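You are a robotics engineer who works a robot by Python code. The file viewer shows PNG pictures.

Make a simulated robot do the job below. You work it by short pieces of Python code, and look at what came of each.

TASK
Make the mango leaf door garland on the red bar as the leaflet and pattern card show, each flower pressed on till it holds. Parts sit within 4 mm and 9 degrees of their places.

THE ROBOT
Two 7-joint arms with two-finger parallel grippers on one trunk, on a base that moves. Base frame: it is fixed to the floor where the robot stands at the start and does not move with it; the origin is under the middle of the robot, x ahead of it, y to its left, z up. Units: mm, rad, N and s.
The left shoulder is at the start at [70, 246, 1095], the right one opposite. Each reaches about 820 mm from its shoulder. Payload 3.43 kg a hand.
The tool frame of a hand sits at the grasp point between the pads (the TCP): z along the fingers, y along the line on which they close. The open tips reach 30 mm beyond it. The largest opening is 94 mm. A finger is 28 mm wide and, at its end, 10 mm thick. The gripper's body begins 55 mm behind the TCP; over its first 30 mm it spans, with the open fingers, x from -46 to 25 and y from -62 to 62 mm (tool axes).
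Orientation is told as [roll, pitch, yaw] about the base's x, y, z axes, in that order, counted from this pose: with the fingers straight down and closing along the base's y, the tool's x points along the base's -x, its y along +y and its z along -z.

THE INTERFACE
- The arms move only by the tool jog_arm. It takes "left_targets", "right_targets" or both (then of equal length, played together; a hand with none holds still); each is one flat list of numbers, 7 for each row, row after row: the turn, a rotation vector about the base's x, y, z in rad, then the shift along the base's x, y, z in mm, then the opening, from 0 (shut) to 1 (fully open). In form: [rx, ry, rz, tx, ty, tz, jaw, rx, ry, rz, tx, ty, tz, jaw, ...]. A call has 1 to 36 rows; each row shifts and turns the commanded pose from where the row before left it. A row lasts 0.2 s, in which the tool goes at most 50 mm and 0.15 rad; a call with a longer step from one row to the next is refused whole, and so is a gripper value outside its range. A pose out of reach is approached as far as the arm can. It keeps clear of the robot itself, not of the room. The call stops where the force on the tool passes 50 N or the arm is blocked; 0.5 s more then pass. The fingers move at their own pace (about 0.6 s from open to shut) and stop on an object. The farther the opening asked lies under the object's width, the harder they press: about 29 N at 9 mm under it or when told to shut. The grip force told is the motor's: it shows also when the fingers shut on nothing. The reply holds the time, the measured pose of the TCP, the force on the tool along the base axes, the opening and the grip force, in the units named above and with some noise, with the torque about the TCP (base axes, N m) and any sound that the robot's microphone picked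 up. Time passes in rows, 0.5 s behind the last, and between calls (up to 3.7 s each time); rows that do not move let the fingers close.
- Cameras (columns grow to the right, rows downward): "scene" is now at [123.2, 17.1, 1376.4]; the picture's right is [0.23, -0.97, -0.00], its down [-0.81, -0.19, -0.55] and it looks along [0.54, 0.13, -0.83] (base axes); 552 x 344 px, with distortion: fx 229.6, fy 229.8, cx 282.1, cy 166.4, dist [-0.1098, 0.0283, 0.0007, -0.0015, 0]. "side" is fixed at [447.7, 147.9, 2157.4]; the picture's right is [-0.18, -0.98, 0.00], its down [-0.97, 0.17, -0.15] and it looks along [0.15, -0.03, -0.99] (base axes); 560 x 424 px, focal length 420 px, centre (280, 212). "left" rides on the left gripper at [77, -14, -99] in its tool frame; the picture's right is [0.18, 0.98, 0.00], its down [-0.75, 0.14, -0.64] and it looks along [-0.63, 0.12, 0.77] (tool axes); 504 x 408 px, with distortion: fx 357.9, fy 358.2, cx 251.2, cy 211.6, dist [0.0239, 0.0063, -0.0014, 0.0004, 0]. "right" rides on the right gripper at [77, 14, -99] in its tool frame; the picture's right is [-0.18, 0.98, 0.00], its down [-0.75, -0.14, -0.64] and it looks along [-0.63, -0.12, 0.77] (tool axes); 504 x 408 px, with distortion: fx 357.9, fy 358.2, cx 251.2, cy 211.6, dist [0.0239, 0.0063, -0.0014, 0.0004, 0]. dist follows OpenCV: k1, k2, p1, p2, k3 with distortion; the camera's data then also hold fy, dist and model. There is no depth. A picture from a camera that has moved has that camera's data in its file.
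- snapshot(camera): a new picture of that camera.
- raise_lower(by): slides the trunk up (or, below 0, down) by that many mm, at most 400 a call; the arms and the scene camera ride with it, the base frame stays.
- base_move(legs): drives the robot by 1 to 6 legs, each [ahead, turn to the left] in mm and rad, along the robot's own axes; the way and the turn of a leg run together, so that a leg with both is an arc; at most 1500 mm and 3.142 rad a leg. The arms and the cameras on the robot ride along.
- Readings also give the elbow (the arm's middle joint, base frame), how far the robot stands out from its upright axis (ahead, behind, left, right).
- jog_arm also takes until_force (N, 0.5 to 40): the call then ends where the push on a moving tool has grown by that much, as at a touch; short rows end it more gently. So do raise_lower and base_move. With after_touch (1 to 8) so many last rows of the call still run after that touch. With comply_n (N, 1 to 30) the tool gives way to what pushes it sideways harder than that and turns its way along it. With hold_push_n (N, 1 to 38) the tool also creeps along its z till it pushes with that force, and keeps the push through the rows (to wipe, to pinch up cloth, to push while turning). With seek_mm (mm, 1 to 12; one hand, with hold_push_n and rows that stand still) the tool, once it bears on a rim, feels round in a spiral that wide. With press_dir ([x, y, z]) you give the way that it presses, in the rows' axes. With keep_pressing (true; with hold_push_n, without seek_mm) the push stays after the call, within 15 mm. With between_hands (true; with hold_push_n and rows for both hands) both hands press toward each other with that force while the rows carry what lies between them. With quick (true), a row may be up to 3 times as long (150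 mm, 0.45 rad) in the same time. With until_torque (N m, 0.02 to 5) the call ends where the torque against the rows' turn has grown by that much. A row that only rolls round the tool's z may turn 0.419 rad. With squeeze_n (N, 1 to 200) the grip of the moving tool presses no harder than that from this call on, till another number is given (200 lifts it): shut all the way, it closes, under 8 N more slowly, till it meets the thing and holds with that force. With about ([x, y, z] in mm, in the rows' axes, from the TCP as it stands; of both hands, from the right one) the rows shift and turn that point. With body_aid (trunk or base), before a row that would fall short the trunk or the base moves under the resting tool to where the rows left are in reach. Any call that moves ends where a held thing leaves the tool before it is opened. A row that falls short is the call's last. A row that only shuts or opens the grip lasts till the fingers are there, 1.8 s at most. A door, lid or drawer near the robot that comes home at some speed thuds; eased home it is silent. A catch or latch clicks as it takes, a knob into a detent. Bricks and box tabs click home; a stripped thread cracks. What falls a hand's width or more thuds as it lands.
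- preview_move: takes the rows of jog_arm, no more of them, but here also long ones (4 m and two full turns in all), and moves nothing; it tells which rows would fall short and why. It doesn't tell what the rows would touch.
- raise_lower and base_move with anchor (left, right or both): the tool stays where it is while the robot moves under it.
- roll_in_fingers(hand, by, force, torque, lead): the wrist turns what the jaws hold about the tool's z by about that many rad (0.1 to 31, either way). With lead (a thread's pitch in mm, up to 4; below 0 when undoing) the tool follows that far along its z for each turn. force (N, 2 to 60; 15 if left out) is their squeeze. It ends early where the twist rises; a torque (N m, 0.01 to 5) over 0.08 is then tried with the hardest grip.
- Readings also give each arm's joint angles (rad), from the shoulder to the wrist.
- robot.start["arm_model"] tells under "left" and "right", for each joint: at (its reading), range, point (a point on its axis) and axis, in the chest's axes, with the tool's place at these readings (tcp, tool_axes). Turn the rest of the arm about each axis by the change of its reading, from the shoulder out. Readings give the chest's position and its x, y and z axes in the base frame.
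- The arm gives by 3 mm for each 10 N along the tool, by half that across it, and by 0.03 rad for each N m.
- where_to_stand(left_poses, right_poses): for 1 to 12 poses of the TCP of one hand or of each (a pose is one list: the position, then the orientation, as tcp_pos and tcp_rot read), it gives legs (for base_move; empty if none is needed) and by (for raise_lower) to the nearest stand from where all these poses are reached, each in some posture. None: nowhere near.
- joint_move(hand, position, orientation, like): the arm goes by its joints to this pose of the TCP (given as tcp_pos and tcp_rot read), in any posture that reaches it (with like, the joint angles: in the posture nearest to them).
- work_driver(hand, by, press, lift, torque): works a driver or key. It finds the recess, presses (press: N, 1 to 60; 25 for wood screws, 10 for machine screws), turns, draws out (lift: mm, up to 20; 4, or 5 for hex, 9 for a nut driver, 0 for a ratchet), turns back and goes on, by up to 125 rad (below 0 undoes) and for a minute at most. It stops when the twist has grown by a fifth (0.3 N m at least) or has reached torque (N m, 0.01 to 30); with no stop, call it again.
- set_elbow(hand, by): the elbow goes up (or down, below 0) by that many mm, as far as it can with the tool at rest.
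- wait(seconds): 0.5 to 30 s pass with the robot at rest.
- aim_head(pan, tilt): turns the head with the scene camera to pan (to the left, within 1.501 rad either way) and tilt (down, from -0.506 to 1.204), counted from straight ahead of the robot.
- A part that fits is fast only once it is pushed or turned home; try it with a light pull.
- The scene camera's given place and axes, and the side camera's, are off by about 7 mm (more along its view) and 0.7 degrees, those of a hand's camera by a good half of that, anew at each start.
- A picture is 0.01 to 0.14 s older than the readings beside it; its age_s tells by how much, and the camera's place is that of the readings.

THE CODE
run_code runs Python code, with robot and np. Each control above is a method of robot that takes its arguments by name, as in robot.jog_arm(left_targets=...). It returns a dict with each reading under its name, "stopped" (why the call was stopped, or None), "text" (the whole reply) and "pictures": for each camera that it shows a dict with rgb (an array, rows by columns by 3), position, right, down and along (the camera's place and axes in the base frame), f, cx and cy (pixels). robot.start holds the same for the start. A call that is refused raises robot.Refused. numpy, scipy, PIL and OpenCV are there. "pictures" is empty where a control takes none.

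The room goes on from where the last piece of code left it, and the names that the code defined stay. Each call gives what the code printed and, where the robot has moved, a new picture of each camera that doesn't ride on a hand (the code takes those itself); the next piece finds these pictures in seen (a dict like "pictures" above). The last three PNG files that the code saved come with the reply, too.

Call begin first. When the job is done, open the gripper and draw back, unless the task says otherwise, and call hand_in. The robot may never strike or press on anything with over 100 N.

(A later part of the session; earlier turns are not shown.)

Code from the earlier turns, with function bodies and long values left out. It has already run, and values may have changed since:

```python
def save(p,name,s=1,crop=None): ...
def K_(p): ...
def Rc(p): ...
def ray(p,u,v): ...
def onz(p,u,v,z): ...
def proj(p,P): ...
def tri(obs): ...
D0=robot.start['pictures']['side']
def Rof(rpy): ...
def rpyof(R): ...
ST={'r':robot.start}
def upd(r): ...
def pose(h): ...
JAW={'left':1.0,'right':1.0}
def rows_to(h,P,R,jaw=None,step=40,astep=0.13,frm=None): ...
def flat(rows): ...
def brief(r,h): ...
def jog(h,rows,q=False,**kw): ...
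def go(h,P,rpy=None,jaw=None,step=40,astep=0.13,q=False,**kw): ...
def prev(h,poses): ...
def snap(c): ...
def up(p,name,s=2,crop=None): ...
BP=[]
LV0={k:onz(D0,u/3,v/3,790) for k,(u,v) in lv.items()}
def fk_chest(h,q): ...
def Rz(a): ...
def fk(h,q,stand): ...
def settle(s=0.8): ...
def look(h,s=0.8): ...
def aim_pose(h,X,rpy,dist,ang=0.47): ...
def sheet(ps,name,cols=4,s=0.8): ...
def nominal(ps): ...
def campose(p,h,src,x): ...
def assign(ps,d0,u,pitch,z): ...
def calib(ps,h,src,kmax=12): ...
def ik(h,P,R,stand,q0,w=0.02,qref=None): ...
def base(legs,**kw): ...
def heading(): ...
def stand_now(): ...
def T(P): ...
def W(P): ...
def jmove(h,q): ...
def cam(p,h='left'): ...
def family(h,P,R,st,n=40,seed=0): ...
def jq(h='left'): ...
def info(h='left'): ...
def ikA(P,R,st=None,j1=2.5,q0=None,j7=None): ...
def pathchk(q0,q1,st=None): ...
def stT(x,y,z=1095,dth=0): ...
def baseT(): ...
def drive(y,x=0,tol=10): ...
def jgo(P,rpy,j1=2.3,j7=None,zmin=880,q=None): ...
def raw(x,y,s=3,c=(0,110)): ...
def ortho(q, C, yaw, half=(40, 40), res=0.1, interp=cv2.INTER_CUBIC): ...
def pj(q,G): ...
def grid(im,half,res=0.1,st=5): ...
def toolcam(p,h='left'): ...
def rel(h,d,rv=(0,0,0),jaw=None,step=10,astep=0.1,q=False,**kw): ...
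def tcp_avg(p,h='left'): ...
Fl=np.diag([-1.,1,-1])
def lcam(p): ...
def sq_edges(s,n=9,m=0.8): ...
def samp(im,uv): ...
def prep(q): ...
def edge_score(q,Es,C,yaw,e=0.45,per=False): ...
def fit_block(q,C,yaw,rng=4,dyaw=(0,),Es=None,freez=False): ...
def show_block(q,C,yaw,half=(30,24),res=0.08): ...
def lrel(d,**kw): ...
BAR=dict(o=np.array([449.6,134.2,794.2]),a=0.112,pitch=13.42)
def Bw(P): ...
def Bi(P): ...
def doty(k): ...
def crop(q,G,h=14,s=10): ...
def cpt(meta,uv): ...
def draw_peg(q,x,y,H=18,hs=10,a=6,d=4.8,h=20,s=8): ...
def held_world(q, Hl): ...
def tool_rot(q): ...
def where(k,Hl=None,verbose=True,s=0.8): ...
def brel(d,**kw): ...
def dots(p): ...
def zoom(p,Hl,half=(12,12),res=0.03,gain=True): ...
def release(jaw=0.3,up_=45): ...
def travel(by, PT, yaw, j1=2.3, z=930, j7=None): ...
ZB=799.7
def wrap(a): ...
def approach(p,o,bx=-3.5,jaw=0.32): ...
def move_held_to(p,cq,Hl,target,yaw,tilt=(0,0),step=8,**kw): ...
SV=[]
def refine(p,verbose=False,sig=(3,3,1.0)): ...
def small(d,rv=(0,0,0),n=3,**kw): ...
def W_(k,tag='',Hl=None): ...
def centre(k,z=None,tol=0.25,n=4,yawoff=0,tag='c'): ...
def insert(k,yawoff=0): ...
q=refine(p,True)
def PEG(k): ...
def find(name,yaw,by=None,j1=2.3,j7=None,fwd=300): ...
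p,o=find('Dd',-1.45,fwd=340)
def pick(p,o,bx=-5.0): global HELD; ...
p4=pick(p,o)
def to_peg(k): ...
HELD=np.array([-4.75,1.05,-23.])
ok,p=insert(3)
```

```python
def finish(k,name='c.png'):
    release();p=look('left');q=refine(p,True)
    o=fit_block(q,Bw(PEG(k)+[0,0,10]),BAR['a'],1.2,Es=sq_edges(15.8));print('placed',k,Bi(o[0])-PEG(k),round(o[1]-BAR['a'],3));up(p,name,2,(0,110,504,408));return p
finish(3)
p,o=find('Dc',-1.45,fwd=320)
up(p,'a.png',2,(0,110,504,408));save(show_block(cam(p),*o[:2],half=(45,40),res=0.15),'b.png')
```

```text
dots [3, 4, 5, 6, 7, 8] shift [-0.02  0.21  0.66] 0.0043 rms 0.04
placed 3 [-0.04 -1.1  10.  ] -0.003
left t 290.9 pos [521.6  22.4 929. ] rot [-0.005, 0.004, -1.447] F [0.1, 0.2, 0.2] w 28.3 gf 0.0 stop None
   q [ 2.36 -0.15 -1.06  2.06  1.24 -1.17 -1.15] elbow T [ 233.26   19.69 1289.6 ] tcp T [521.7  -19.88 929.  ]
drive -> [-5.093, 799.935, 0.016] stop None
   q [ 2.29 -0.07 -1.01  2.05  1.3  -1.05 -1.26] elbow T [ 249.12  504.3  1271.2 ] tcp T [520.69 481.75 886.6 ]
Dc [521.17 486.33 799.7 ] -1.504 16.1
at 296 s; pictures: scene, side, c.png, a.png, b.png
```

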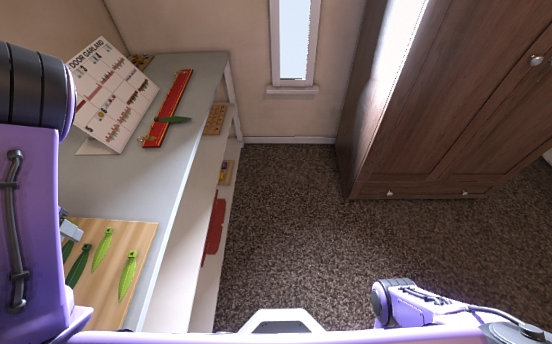

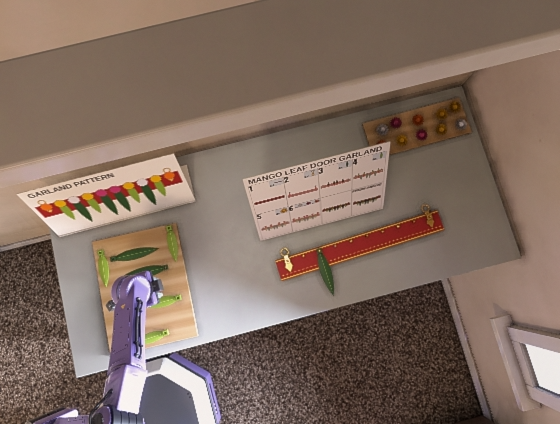

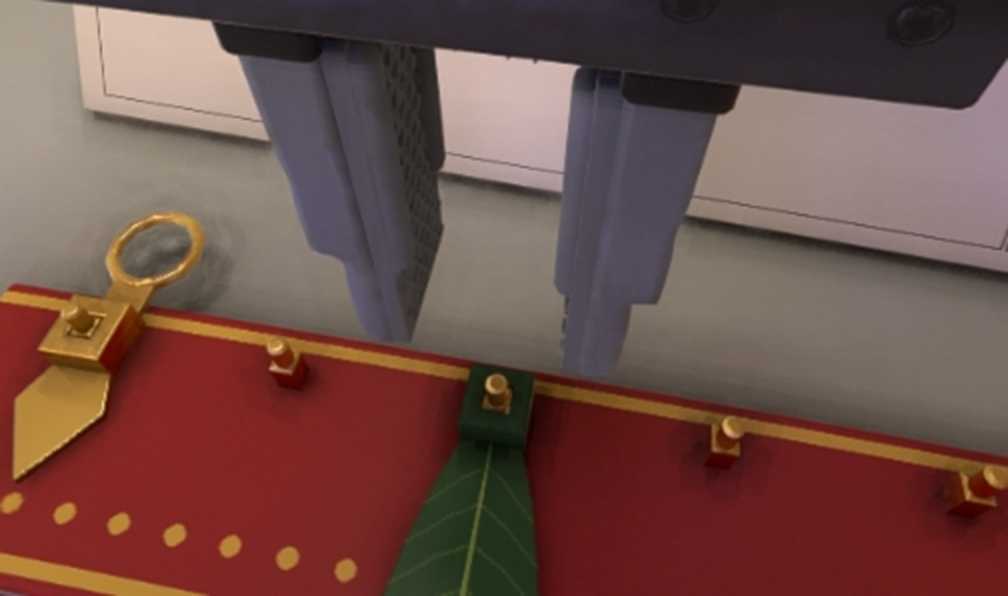

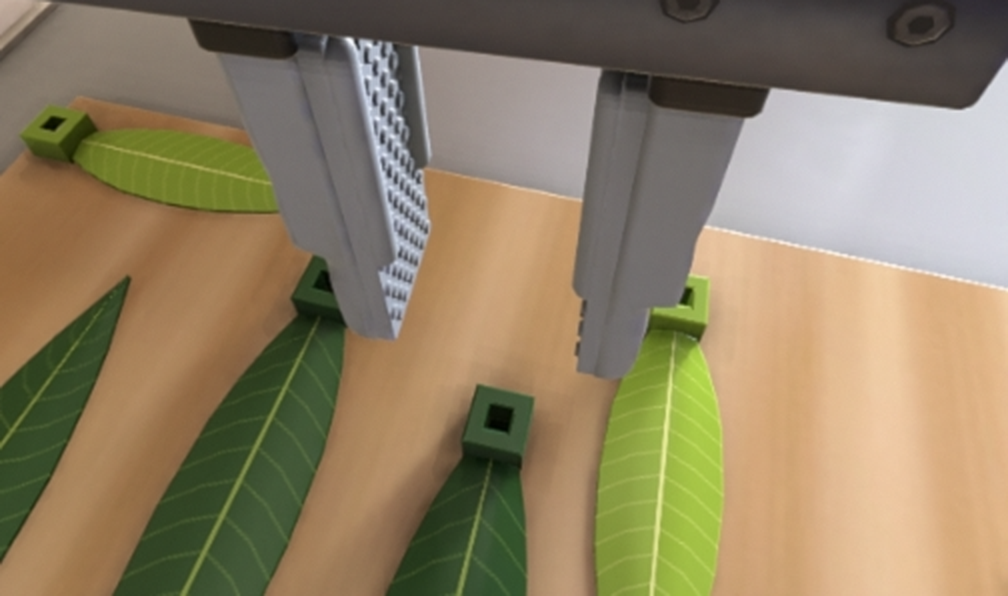

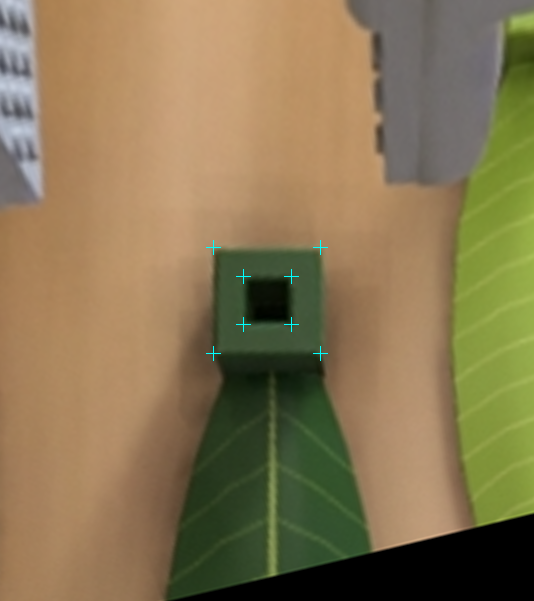

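```python
p4=pick(p,o);HELD+=[-0.15,-0.1,0]
p=to_peg(5);ok,p=insert(5);print(ok);save(zoom(p,HELD),'b.png',0.7);up(p,'c.png',2,(0,110,504,408))
```

```text
at 842: [522.18 485.63 799.7 ] -1.499 16.5
left t 302.2 pos [480.5 521.1 820.5] rot [0.0, 0.0, -1.503] F [-0.4, -0.5, -0.9] w 28.1 gf 0.0 stop stopped in row 10 (left hand): the force on the tool changed by as much as was asked; the commanded pose now lies on the row's line, as far along as the tool got
touch z 820.8037348239227 block (array([ -5.02,   1.  , -20.  ]), np.float64(-0.007907136404939594), np.float64(15.651311490971512))
grip z 822.3821684326274 w 15.4 (array([ -4.15,   1.18, -23.  ]), np.float64(0.0019186501738959357), np.float64(13.945480593586359))
held (array([ -4.19,   1.2 , -23.  ]), np.float64(-0.001837517903428868), np.float64(15.317388050310171)) w 15.4
left t 312.3 pos [471.1 510.4 929.3] rot [0.0, 0.002, 0.115] F [-0.5, 0.1, -0.7] w 15.4 gf 18.5 stop None
   q [ 2.31 -0.18 -1.08  2.04  1.3  -1.21  0.43] elbow T [ 218.89  512.57 1279.5 ] tcp T [510.85 470.61 929.3 ]
drive -> [4.445, 200.598, 0.018] stop None
   q [ 2.2  -0.13 -0.94  2.03  1.4  -1.04  0.34] elbow T [ 241.04 -110.67 1250.  ] tcp T [ 510.22 -144.05  856.  ]
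held now (array([ -4.19,   1.19, -23.  ]), np.float64(0.008137768925079702), np.float64(14.33090541043099)) w 15.4
   c off [-2.31 -1.14 40.01] rpy [0.001, 0.002, -0.0] n 4 sh [ 0.16 -0.58  0.95] F [-0.2, 1.4, 0.5]
   c off [ 0.52  0.62 31.36] rpy [0.001, 0.002, 0.0] n 4 sh [ 0.81 -0.1   0.96] F [0.5, 0.0, 0.0]
   c off [ 0.55 -0.47 30.27] rpy [0.001, 0.002, 0.001] n 5 sh [-0.02 -0.84  0.64] F [-0.2, 0.9, 0.1]
   c off [-0.01  0.23 33.59] rpy [0.001, 0.002, 0.001] n 4 sh [ 0.33 -0.25  1.05] F [0.8, -0.3, 0.0]
   c off [ 0.03  0.15 32.3 ] rpy [0.001, 0.001, 0.001] n 4 sh [-0.17 -0.04  0.63] F [0.3, 0.0, -0.1]
   stud off [ 0.8  -0.46 22.38] rpy [0.002, 0.002, 0.001] n 5 sh [-0.26 -1.34  1.09] F [-0.5, 0.3, -0.2]
   re off [-0.14  0.16 22.12] rpy [0.001, 0.002, 0.001] n 5 sh [ 0.65 -0.1   1.29] F [0.8, -0.4, -0.5]
left t 331.6 pos [521.6 -99.9 836.5] rot [0.0, 0.002, 0.115] F [1.2, -0.8, 0.3] w 15.4 gf 18.7 stop stopped in row 6 (left hand): the force on the tool changed by as much as was asked; the commanded pose now lies on the row's line, as far along as the tool got
   down off [-0.01  0.18 18.72] rpy [0.001, 0.002, 0.001] n 5 sh [ 0.15 -0.84  0.26] F [-0.2, 0.1, 0.2]
left t 333.5 pos [521.7 -99.9 836.3] rot [0.0, 0.002, 0.115] F [0.9, -0.6, -0.5] w 15.4 gf 19.7 stop stopped in row 4 (left hand): the force on the tool changed by as much as was asked; the commanded pose now lies on the row's line, as far along as the tool got
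   down off [ 0.04  0.1  18.51] rpy [0.001, 0.002, 0.001] n 5 sh [ 0.11 -0.83  0.3 ] F [-0.1, 0.3, 0.2]
left t 337.2 pos [ 522.2 -101.   826.3] rot [0.0, 0.002, 0.115] F [0.6, 0.6, 0.4] w 15.4 gf 18.8 stop stopped in row 12 (left hand): the force on the tool changed by as much as was asked; the commanded pose now lies on the row's line, as far along as the tool got
   down off [0.15 0.26 8.9 ] rpy [0.002, 0.002, 0.002] n 5 sh [ 0.29 -0.9   0.21] F [0.3, 0.8, 0.0]
True
at 338 s; pictures: scene, side, a.png, b.png, c.png
```

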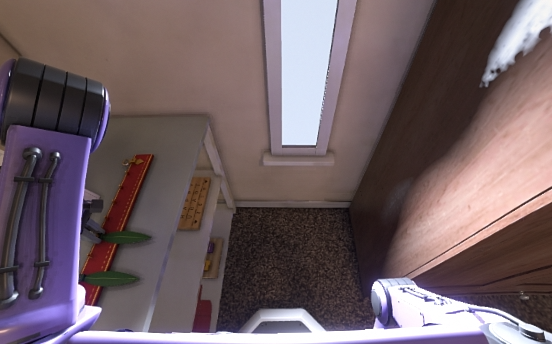

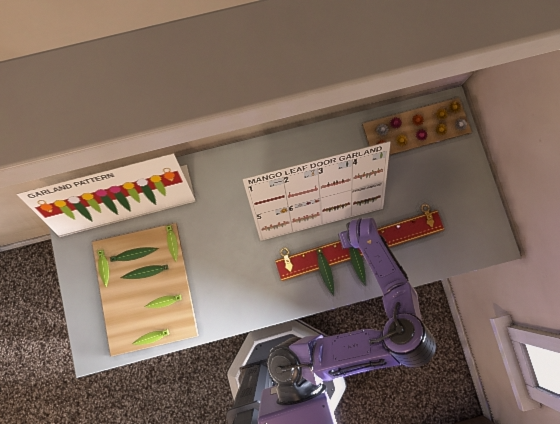

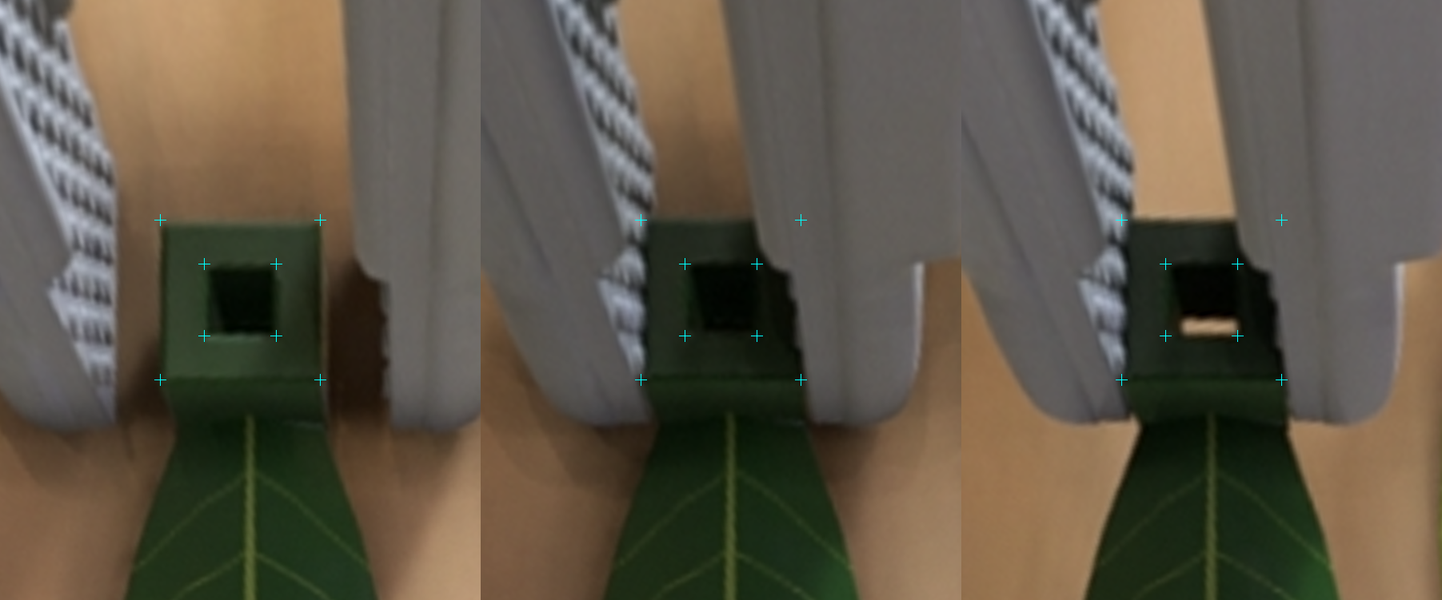

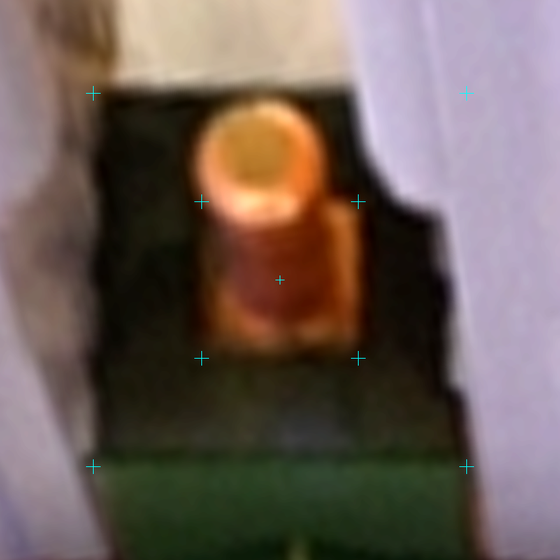

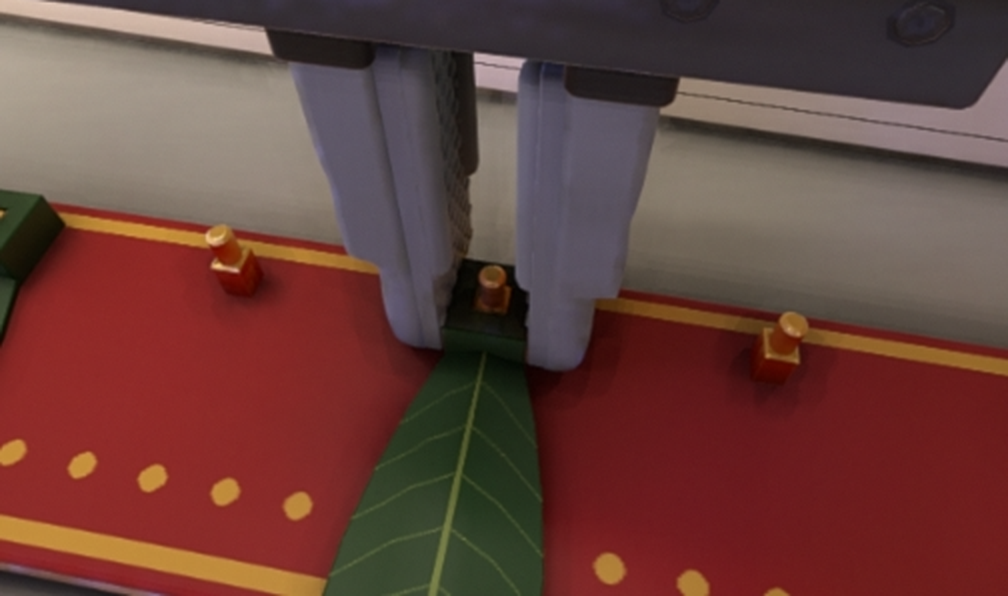

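```python
finish(5)
def PEG(k): return np.array([40.65,-25.55-54*(k-1),0.])
p,o=find('Db',-1.48,fwd=310)
up(p,'a.png',2,(0,110,504,408));save(show_block(cam(p),*o[:2],half=(45,40),res=0.15),'b.png')
```

```text
dots [12, 13, 14, 15, 16] shift [ 0.47 -0.32  1.21] 0.0031 rms 0.07
placed 5 [-0.08 -0.71 10.  ] -0.0
left t 344.6 pos [590.2 -63.7 930.1] rot [0.002, -0.002, -1.481] F [-0.1, 0.2, -0.8] w 28.7 gf 0.0 stop None
   q [ 2.36  0.03 -1.11  1.91  1.16 -1.16 -1.21] elbow T [ 289.66  -75.28 1288.4 ] tcp T [ 583.11 -111.25  930.1 ]
drive -> [-5.001, 772.638, 0.015] stop None
   q [ 2.29  0.13 -1.04  1.86  1.17 -1.05 -1.26] elbow T [ 307.32  482.12 1269.5 ] tcp T [582.45 455.27 885.3 ]
Db [582.11 456.24 799.7 ] -1.54 15.3
at 350 s; pictures: scene, side, c.png, a.png, b.png
```

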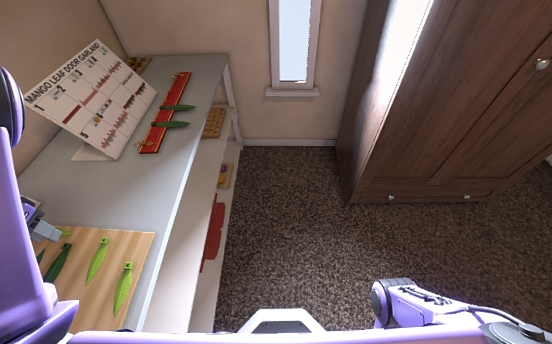

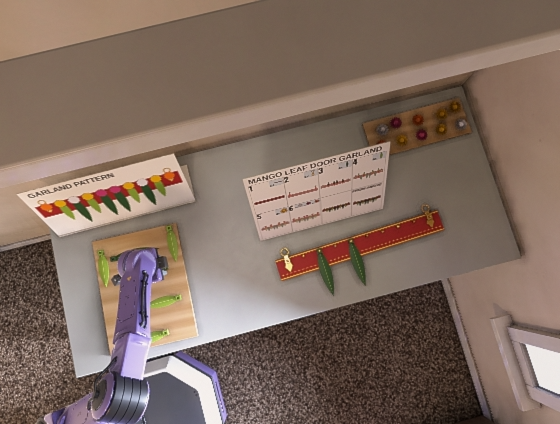

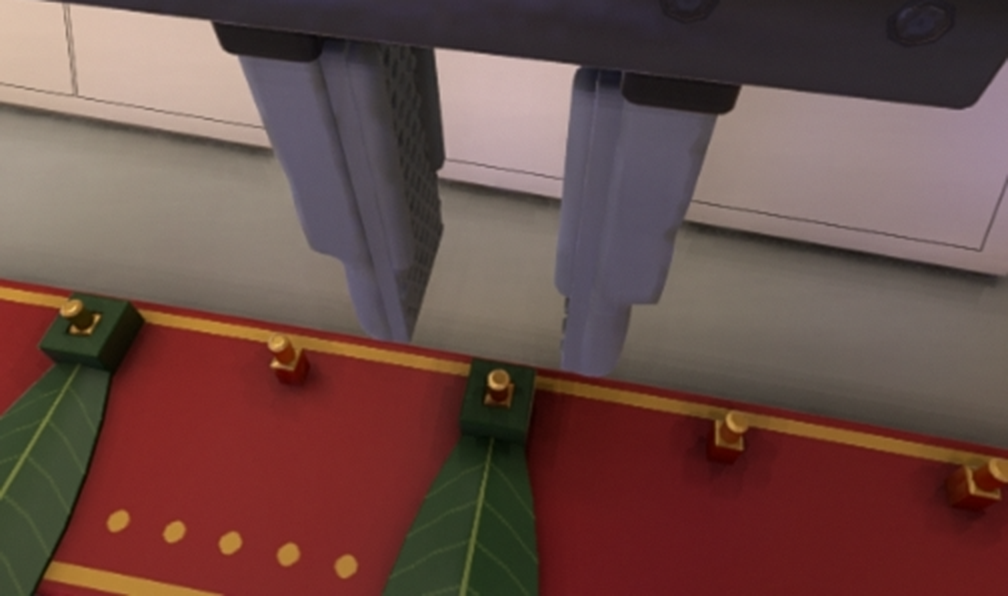

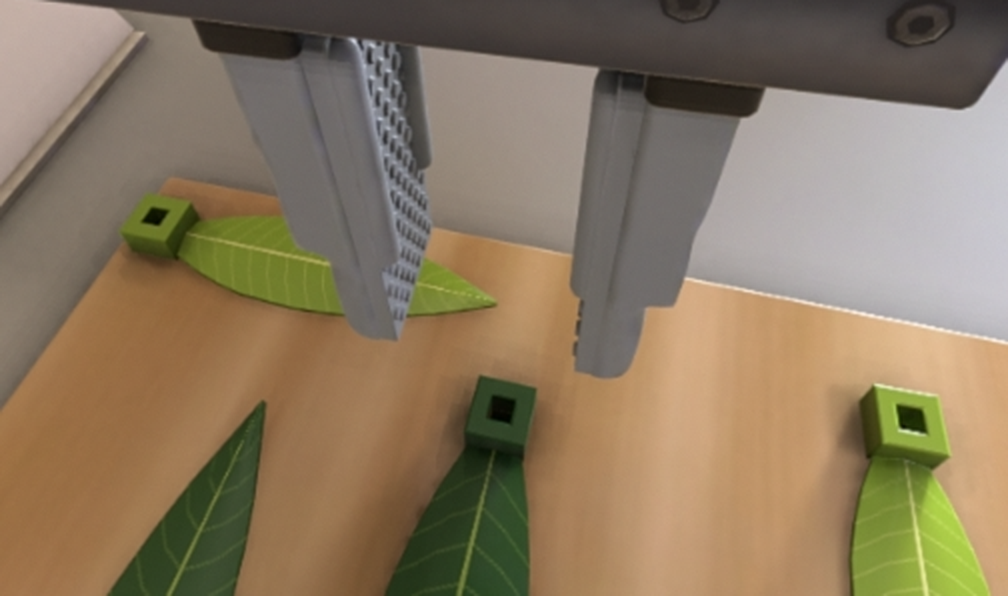

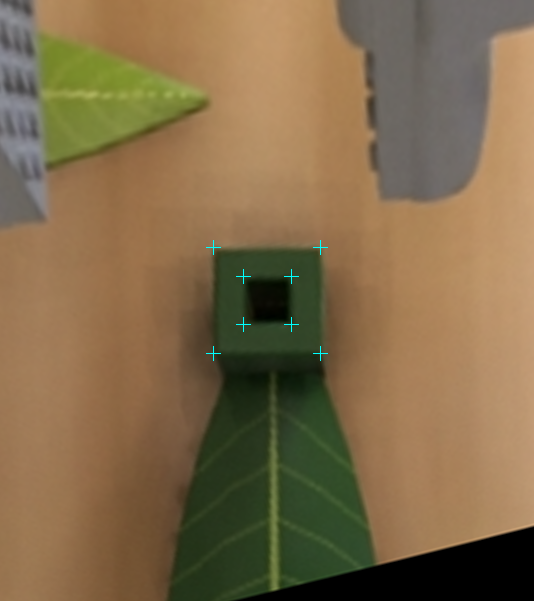

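```python
p4=pick(p,o);HELD+=[-0.1,-0.1,0]
p=to_peg(6);ok,p=insert(6);print(ok);save(zoom(p,HELD),'b.png',0.7);up(p,'c.png',2,(0,110,504,408))
```

```text
at 842: [581.62 456.81 799.7 ] -1.547 15.0
left t 356.4 pos [541.7 497.7 820.5] rot [-0.003, 0.001, -1.545] F [0.0, -0.2, 0.4] w 28.2 gf 0.0 stop stopped in row 9 (left hand): the force on the tool changed by as much as was asked; the commanded pose now lies on the row's line, as far along as the tool got
touch z 820.3873314382497 block (array([ -4.21,   1.84, -20.  ]), np.float64(0.007400752234013626), np.float64(13.971157159914119))
grip z 822.3207160454677 w 15.4 (array([ -5.28,   0.96, -23.  ]), np.float64(0.006139504794432208), np.float64(12.812655308193097))
held (array([ -5.4,   0.9, -23. ]), np.float64(-0.004052053301846563), np.float64(14.202182329432539)) w 15.4
left t 366.7 pos [477.1 481.3 929.9] rot [-0.002, 0.001, 0.116] F [0.3, -0.6, 0.0] w 15.4 gf 18.5 stop None
   q [ 2.33 -0.17 -1.07  2.04  1.28 -1.19  0.42] elbow T [ 227.45  485.79 1281.3 ] tcp T [514.48 441.12 929.9 ]
drive -> [5.445, 148.647, 0.02] stop None
   q [ 2.21 -0.11 -0.93  2.01  1.37 -1.02  0.34] elbow T [ 250.29 -161.08 1252.2 ] tcp T [ 515.33 -197.24  858.1 ]
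held now (array([ -5.36,   1.05, -23.  ]), np.float64(0.013518955948314332), np.float64(13.790667083004546)) w 15.4
   c off [-0.25 -0.19 40.58] rpy [-0.001, 0.001, 0.002] n 2 sh [ 0.22 -0.06 -0.02] F [0.1, 0.5, 0.5]
   c off [-0.13  1.4  31.28] rpy [-0.002, 0.0, 0.001] n 1 sh [-0.27 -0.16 -0.01] F [-0.2, 0.8, -0.4]
   c off [-0.   -0.19 32.22] rpy [-0.001, 0.0, 0.005] n 2 sh [-0.24  0.29  0.96] F [-0.3, 0.2, 0.1]
   stud off [ 0.33 -1.19 22.95] rpy [-0.001, 0.0, 0.004] n 2 sh [ 0.26 -0.12  1.15] F [0.5, 1.2, -0.4]
   re off [ 0.45  0.55 23.56] rpy [-0.001, 0.001, 0.004] n 2 sh [0.59 0.6  0.25] F [0.2, -0.5, 0.4]
left t 385.3 pos [ 529.6 -155.2  827. ] rot [-0.002, 0.001, 0.119] F [0.3, -0.6, 0.0] w 15.4 gf 18.3 stop stopped in row 17 (left hand): the force on the tool changed by as much as was asked; the commanded pose now lies on the row's line, as far along as the tool got
   down off [-0.21 -0.01  9.12] rpy [-0.001, 0.002, 0.001] n 1 sh [0.4  0.7  0.03] F [-0.8, -0.2, 0.6]
True
at 386 s; pictures: scene, side, a.png, b.png, c.png
```

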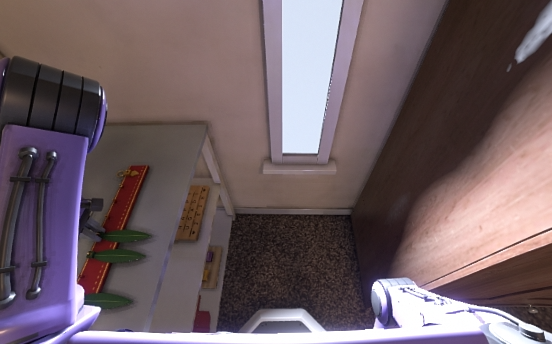

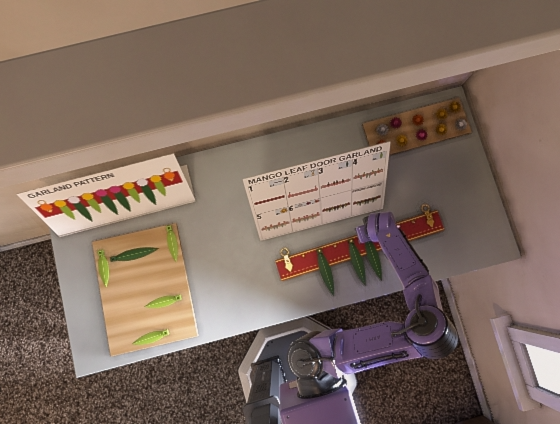

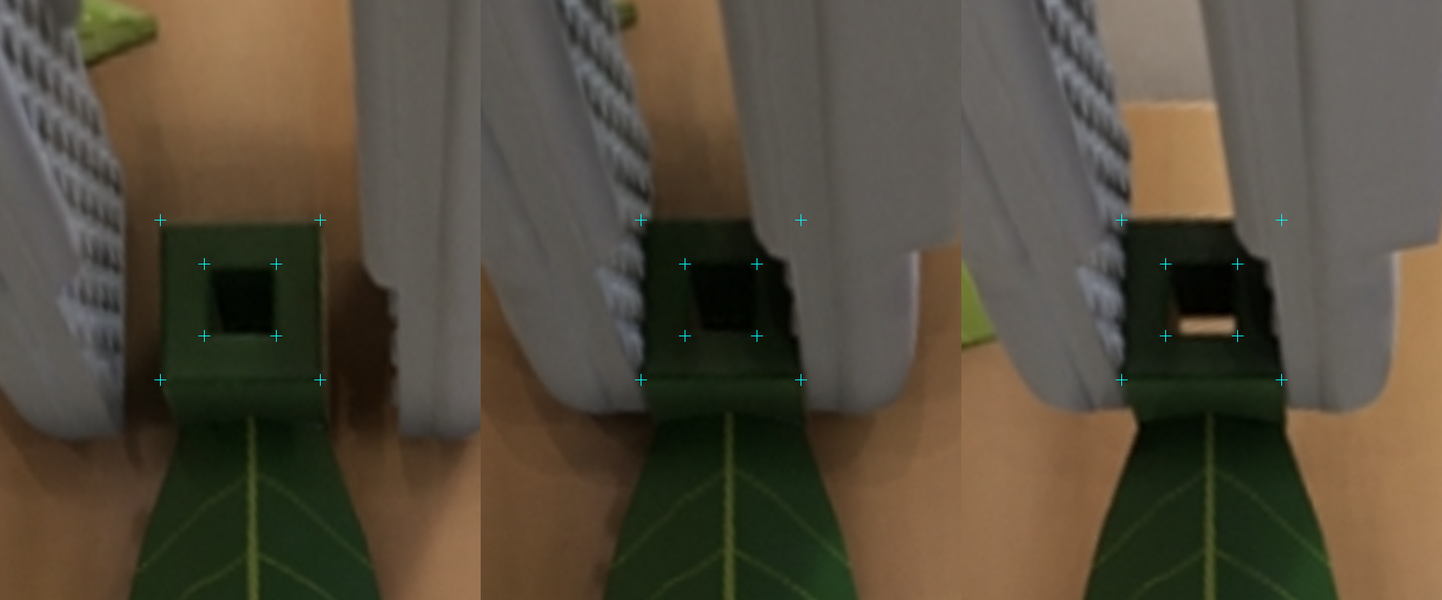

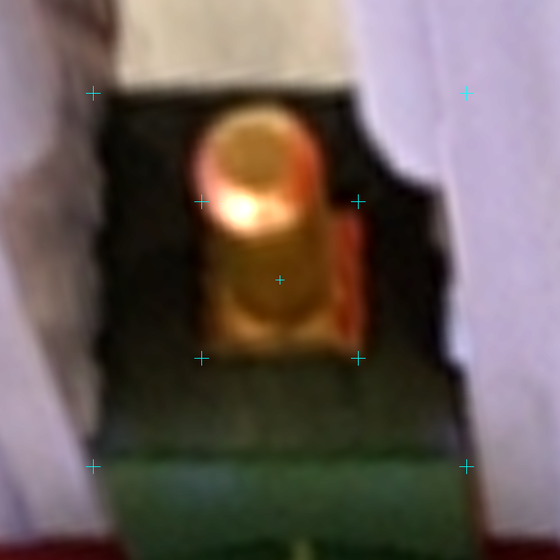

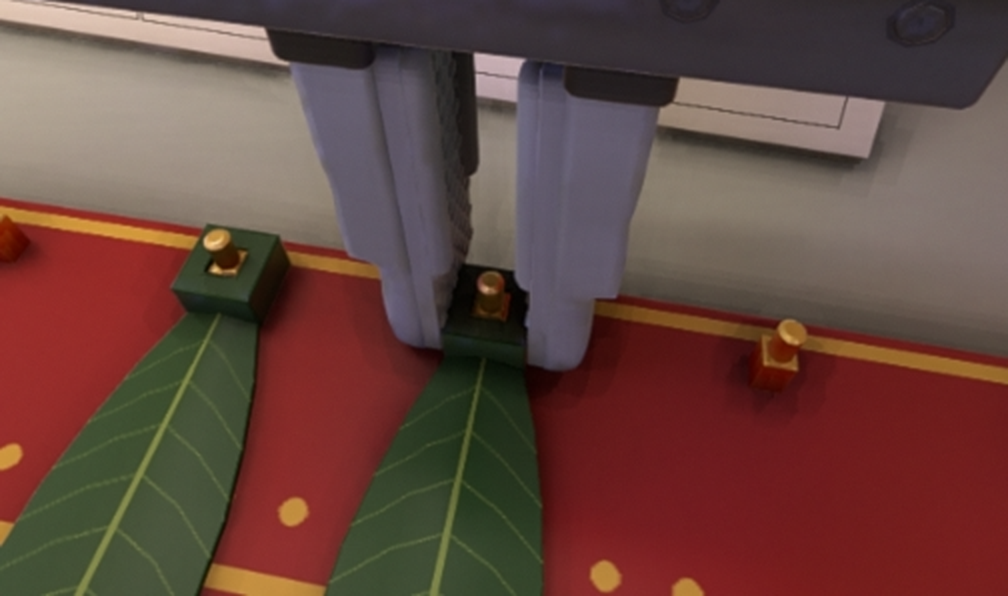

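```python
finish(6)
p,o=find('Da',1.65,fwd=290)
up(p,'a.png',2,(0,110,504,408));save(grid(ortho(cam(p),[o[0][0],o[0][1],791],o[1],(45,40),0.1),(45,40)),'b.png',0.8)
```

```text
dots [15, 16, 20] shift [0.19 0.44 0.98] 0.004 rms 0.04
placed 6 [-0.05 -0.81 10.  ] 0.018
left t 392.5 pos [661.8 -88.4 931.5] rot [0.004, 0.004, 1.652] F [-0.7, -1.2, 1.3] w 28.1 gf 0.1 stop None
   q [ 2.33  0.25 -1.18  1.7   1.12 -1.22  1.9 ] elbow T [ 354.24 -117.65 1272.6 ] tcp T [ 652.48 -141.66  931.5 ]
drive -> [-8.501, 909.971, 0.017] stop None
   q [ 2.25  0.34 -1.11  1.63  1.13 -1.13  1.87] elbow T [ 360.98  633.97 1249.9 ] tcp T [652.24 616.75 886.2 ]
Da [652.22 615.77 799.7 ] 1.639 12.9
at 400 s; pictures: scene, side, c.png, a.png, b.png
```

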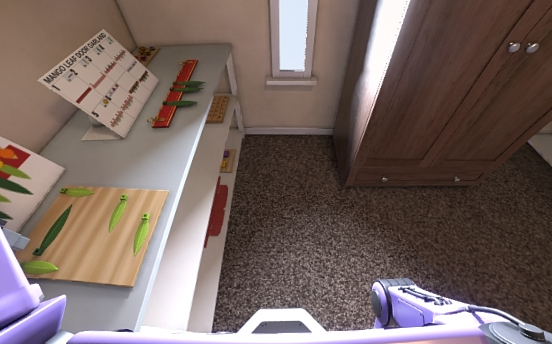

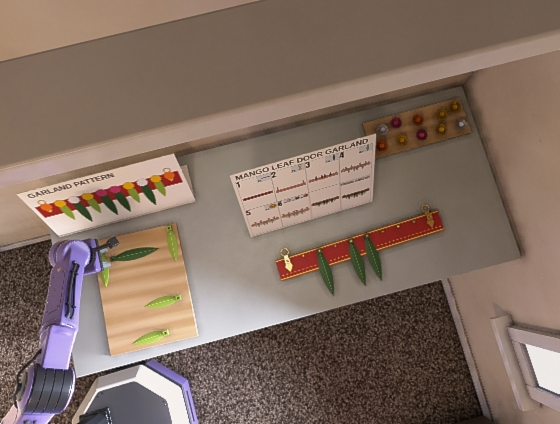

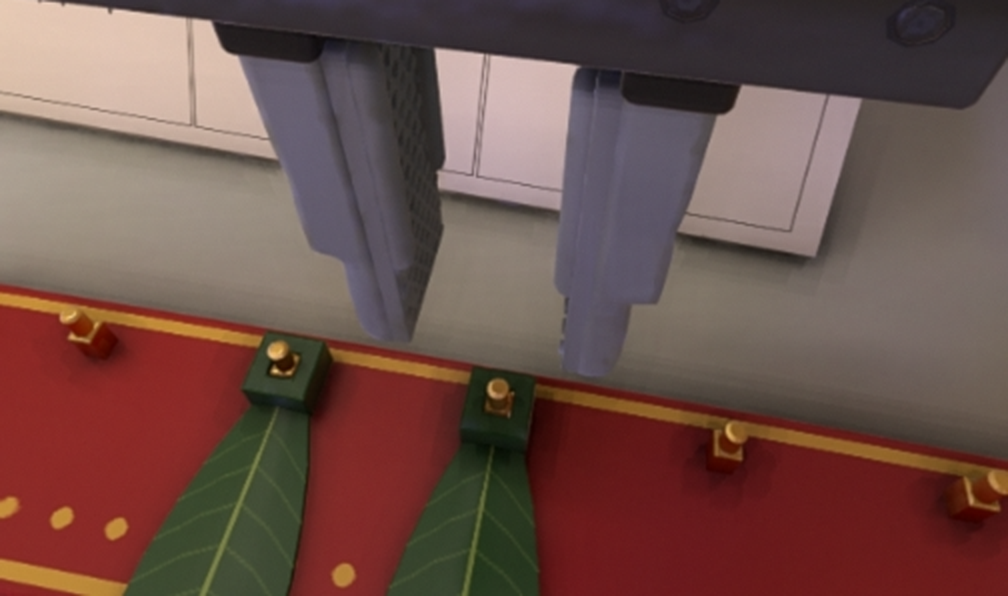

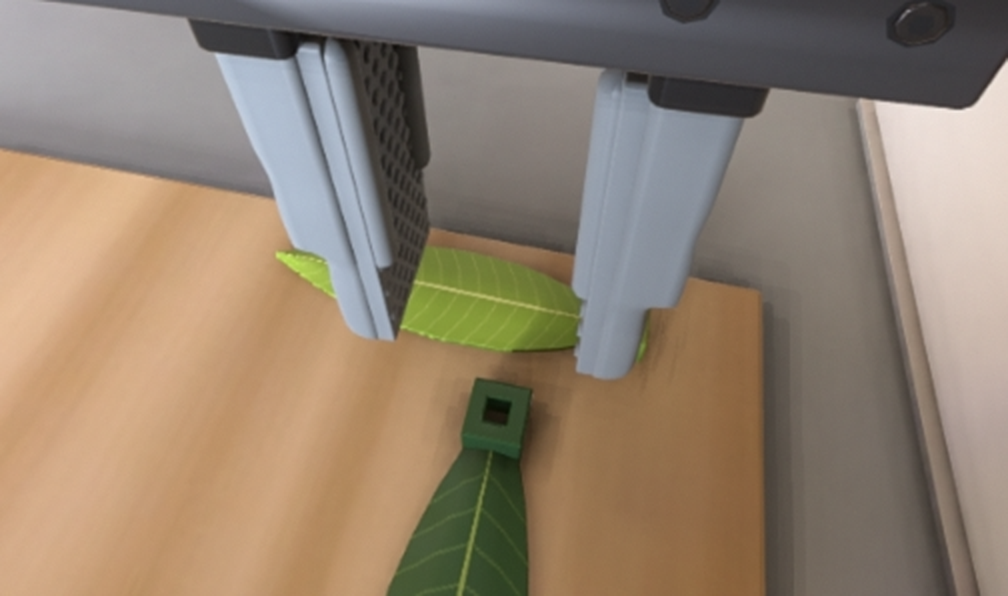

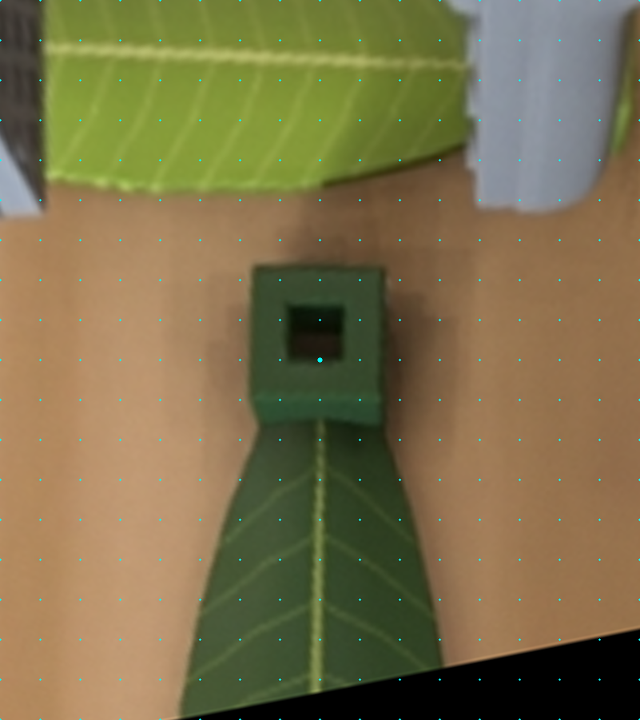

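```python
D1=seen['side'];save(np.vstack([D0['rgb'][125:250,220:400],D1['rgb'][125:250,220:400]]),'a.png',5)
for nm,a,b,z in[('TL',(243,179),(230,169),1044),('TR',(390,142),(376,135),1044),('BL',(260,240),(249,237),783),('BR',(383,209),(372,203),783)]:
    A_=T(onz(D0,*a,z));B_=T(onz(D1,*b,z));print(nm,A_,B_,B_-A_,np.linalg.norm(B_-A_))
print('BL orig',T(tri([(refine(BP[0]),*raw(490,318)),(refine(BP[1]),*raw(467,155))])[0]),T(onz(refine(BP[1]),*raw(467,155),785)),'BR orig',T(onz(refine(SV[2]),*raw(288,190),785)))
```

```text
TL [ 739.92  140.93 1044.  ] [ 776.11  168.47 1044.  ] [36.19 27.55  0.  ] 45.47971356137278
TR [ 738.02 -276.32 1044.  ] [ 767.13 -244.81 1044.  ] [29.11 31.51  0.  ] 42.90315813052763
BL [592.71 143.56 783.  ] [611.48 176.05 783.  ] [18.78 32.49  0.  ] 37.52543116834464
BR [ 588.47 -276.73  783.  ] [ 617.16 -247.24  783.  ] [28.69 29.48  0.  ] 41.13833437904083
BL orig [586.9  140.81 782.92] [584.73 140.39 785.  ] BR orig [ 583.59 -279.15  785.  ]
at 400 s; pictures: a.png
```

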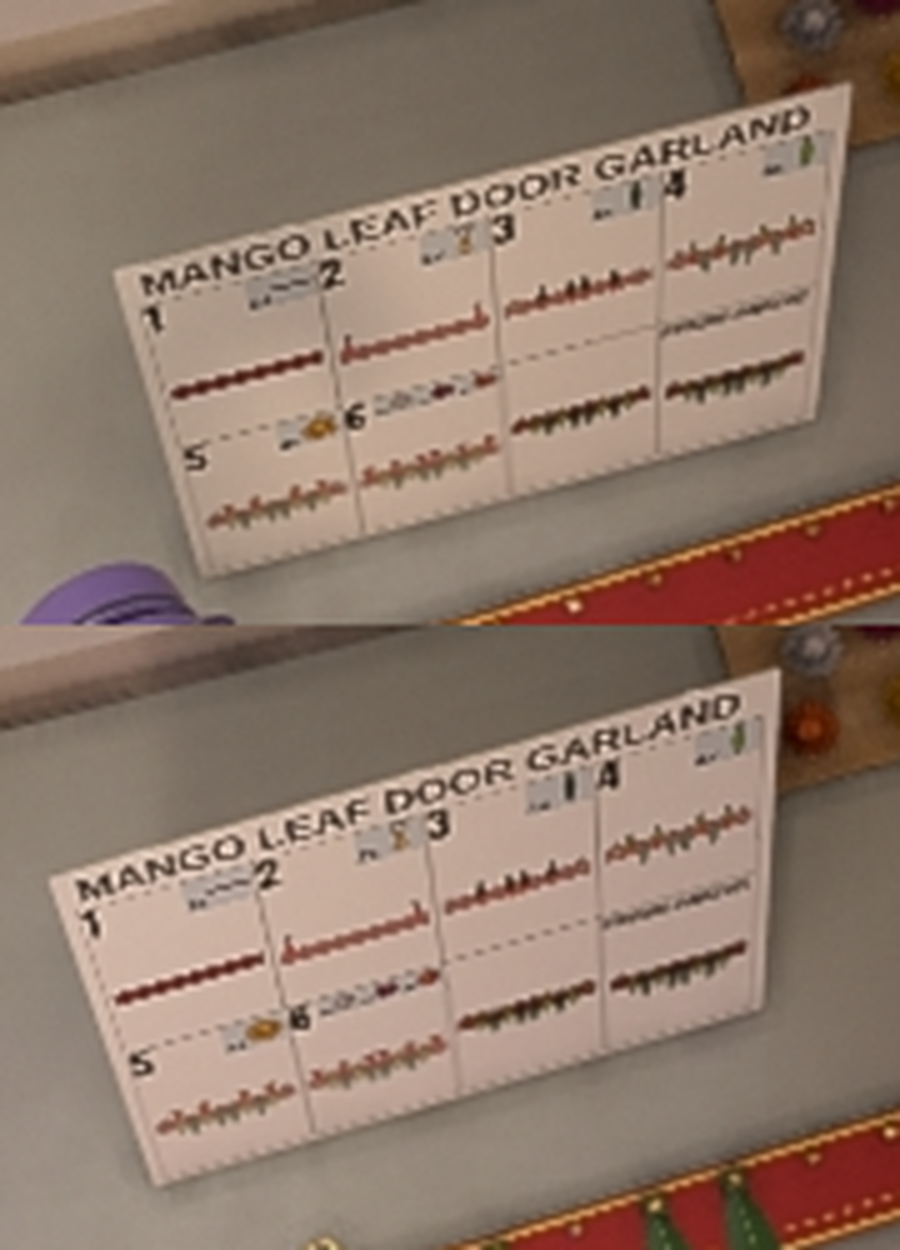

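```python
def travel(by,PT,yaw,j1=2.3,z=930,j7=None):
    P=pose('left')[0]
    if P[2]<z-15: rel('left',[0,0,z-P[2]],step=20,q=True)
    b0=baseT()[1];xs=min(PT[0],530)
    jgo(W([xs,PT[1]+b0-by,z]),[0,0,yaw],j1=j1,j7=j7,zmin=865);drive(by)
    if PT[0]>xs+10: jgo(W([PT[0],PT[1],z]),[0,0,yaw],j1=j1,j7=j7,zmin=865)
p4=pick(p,o,bx=-3.0);HELD+=[-0.1,-0.1,0]
p=to_peg(8);ok,p=insert(8);print(ok);save(zoom(p,HELD),'b.png',0.7);up(p,'c.png',2,(0,110,504,408))
```

```text
at 842: [651.47 614.88 799.7 ] 1.623 13.1
left t 405.3 pos [601.4 669.2 819.4] rot [-0.001, 0.0, 1.628] F [0.6, 0.0, 0.3] w 28.2 gf 0.2 stop stopped in row 8 (left hand): the force on the tool changed by as much as was asked; the commanded pose now lies on the row's line, as far along as the tool got
touch z 819.240615960703 block (array([ -3.63,   2.39, -20.  ]), np.float64(-0.0005179535228880202), np.float64(11.714643991631517))
grip z 822.5898428440539 w 15.6 (array([ -2.16,   1.39, -23.  ]), np.float64(-0.02405391318215051), np.float64(13.0244358279971))
held (array([ -2.05,   1.4 , -23.  ]), np.float64(-0.025018255373129773), np.float64(14.474222900408215)) w 15.6
left t 415.1 pos [469.2 620.2 928.6] rot [0.004, -0.005, 0.119] F [0.0, -0.3, -0.1] w 15.6 gf 18.6 stop None
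   q [ 2.36 -0.13 -1.05  2.01  1.22 -1.16  0.45] elbow T [ 229.04  630.23 1290.  ] tcp T [517.84 580.2  928.6 ]
drive -> [0.406, 16.12, 0.003] stop None
   q [ 2.27 -0.04 -0.95  2.07  1.31 -0.95  0.27] elbow T [ 262.22 -287.26 1265.3 ] tcp T [ 515.34 -304.7   858.1 ]
held now (array([ -2.12,   1.41, -23.  ]), np.float64(-0.02628594274567258), np.float64(14.262450483580052)) w 15.6
   c off [ 0.05  0.02 41.01] rpy [-0.003, 0.001, 0.006] n 4 sh [0.31 0.26 0.68] F [0.2, -0.1, -0.2]
   c off [ 0.26 -0.62 31.9 ] rpy [-0.002, 0.0, 0.007] n 5 sh [0.38 0.07 0.47] F [-0.1, 1.3, 0.2]
   c off [ 0.27  0.26 32.11] rpy [-0.003, 0.0, 0.006] n 5 sh [-0.15 -0.92  0.55] F [0.2, 0.2, -0.2]
   c off [-0.57  0.26 31.76] rpy [-0.002, 0.001, 0.007] n 5 sh [ 0.59 -0.78  0.41] F [-0.2, -0.4, -0.6]
   c off [-0.57  0.28 31.75] rpy [-0.002, 0.001, 0.007] n 5 sh [ 0.58 -0.76  0.45] F [0.6, 0.4, -0.8]
   stud off [ 0.85 -0.22 22.28] rpy [-0.002, 0.001, 0.008] n 6 sh [ 0.7  -0.35 -0.1 ] F [-0.2, -0.3, -0.2]
   re off [-0.15 -0.29 22.25] rpy [-0.002, 0.0, 0.007] n 6 sh [0.84 0.23 0.15] F [-1.2, 0.1, 0.4]
   down off [ 0.3  -0.03  9.12] rpy [-0.002, 0.001, 0.007] n 6 sh [ 0.99 -0.62  0.73] F [-0.4, 0.6, 3.3]
True
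at 437 s; pictures: scene, side, a.png, b.png, c.png
```

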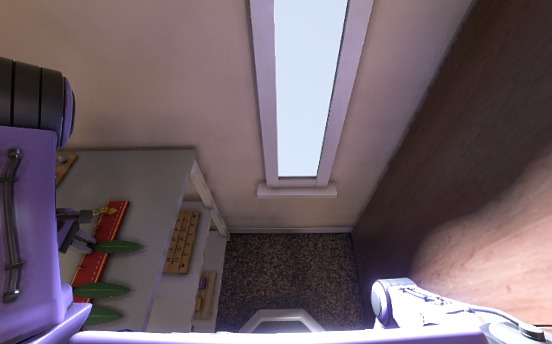

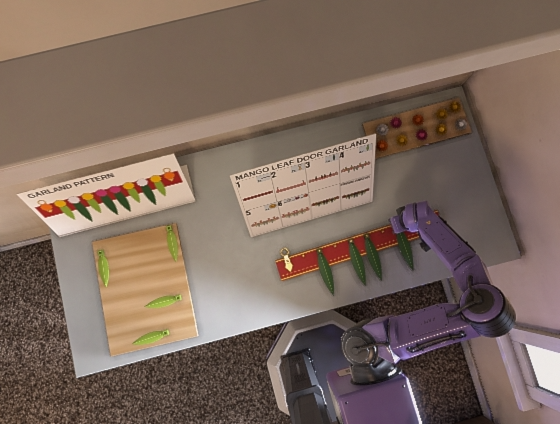

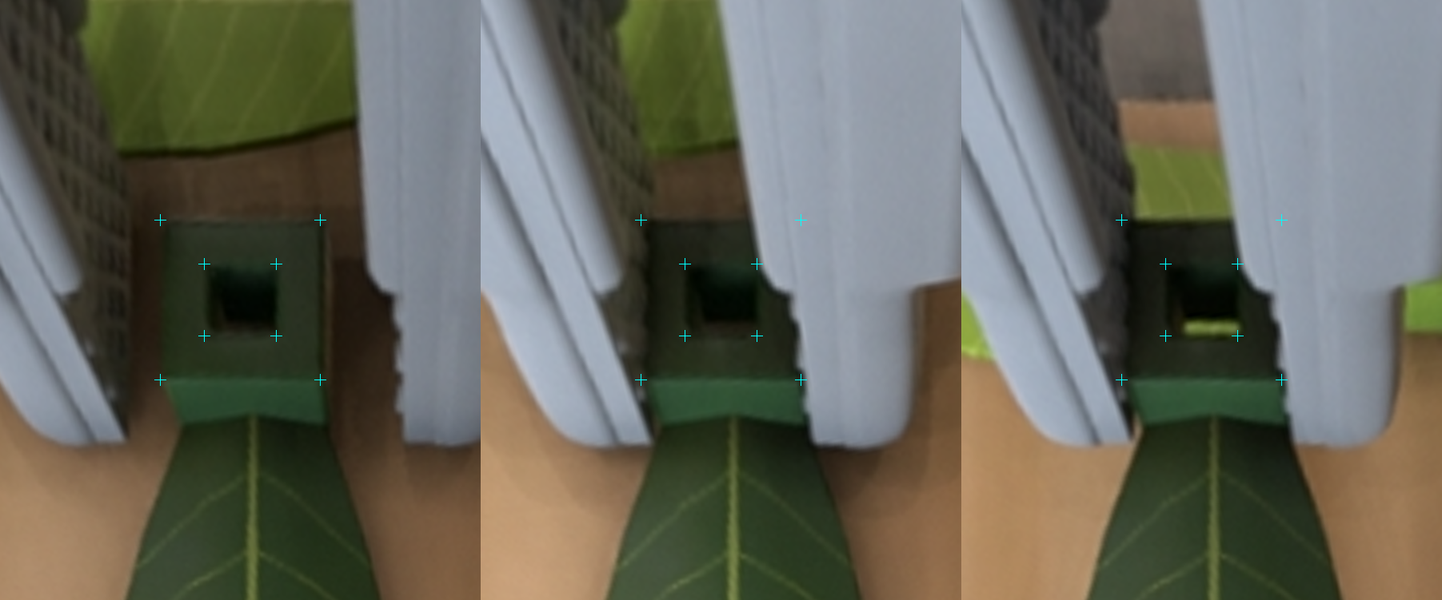

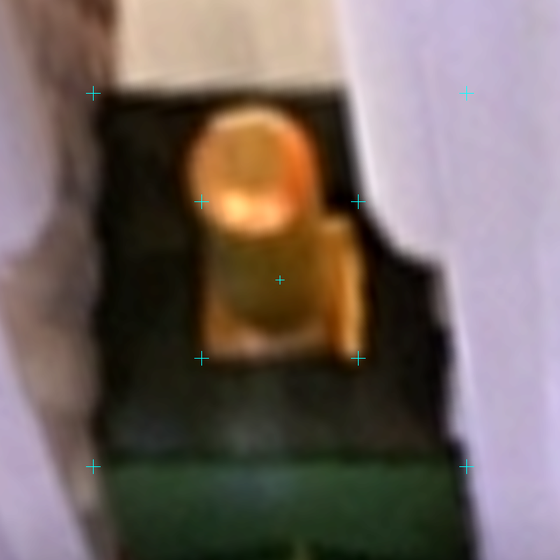

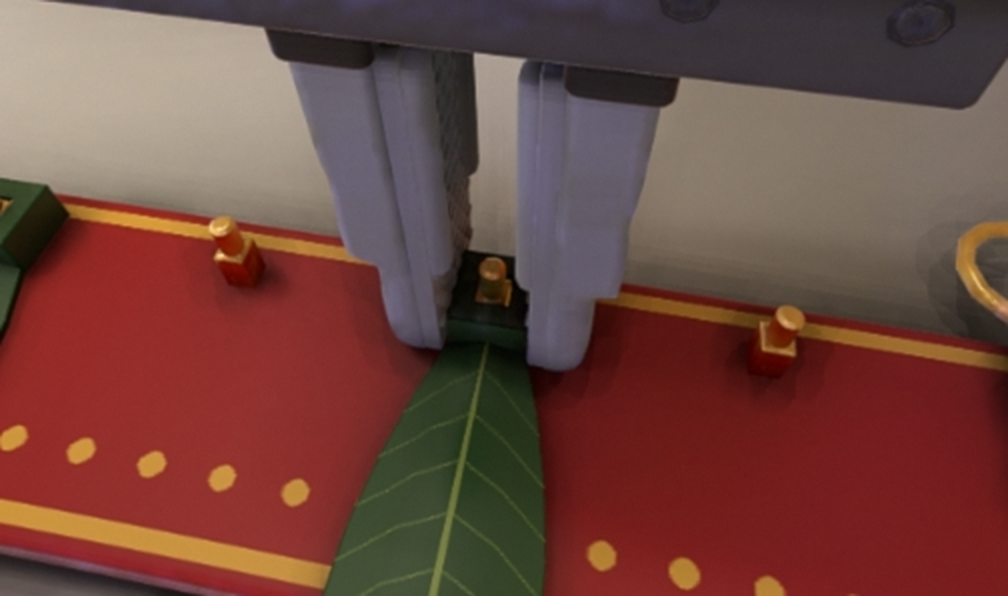

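```python
finish(8)
p,o=find('Ld',-1.45,fwd=390,j1=2.4)
up(p,'a.png',2,(0,110,504,408));save(show_block(cam(p),*o[:2],half=(45,40),res=0.15),'b.png')
```

```text
dots [24, 25, 26, 27, 28] shift [-0.26 -0.38  0.41] 0.0043 rms 0.06
placed 8 [-0.04 -0.27 10.  ] 0.006
left t 443.3 pos [ 409.7 -341.   930.6] rot [0.002, -0.001, -1.452] F [-0.4, -0.5, 0.4] w 28.4 gf 0.2 stop None
   q [ 2.65 -0.31 -0.59  2.16  0.97 -0.98 -0.67] elbow T [ 174.66 -209.02 1329.4 ] tcp T [ 380.77 -373.03  930.6 ]
drive -> [-2.348, 886.898, 0.003] stop None
   q [ 2.58 -0.2  -0.53  2.17  0.93 -0.79 -0.74] elbow T [ 203.84  643.52 1319.9 ] tcp T [381.69 498.55 884.4 ]
Ld [382.67 500.95 799.7 ] -1.443 17.0
at 450 s; pictures: scene, side, c.png, a.png, b.png
```

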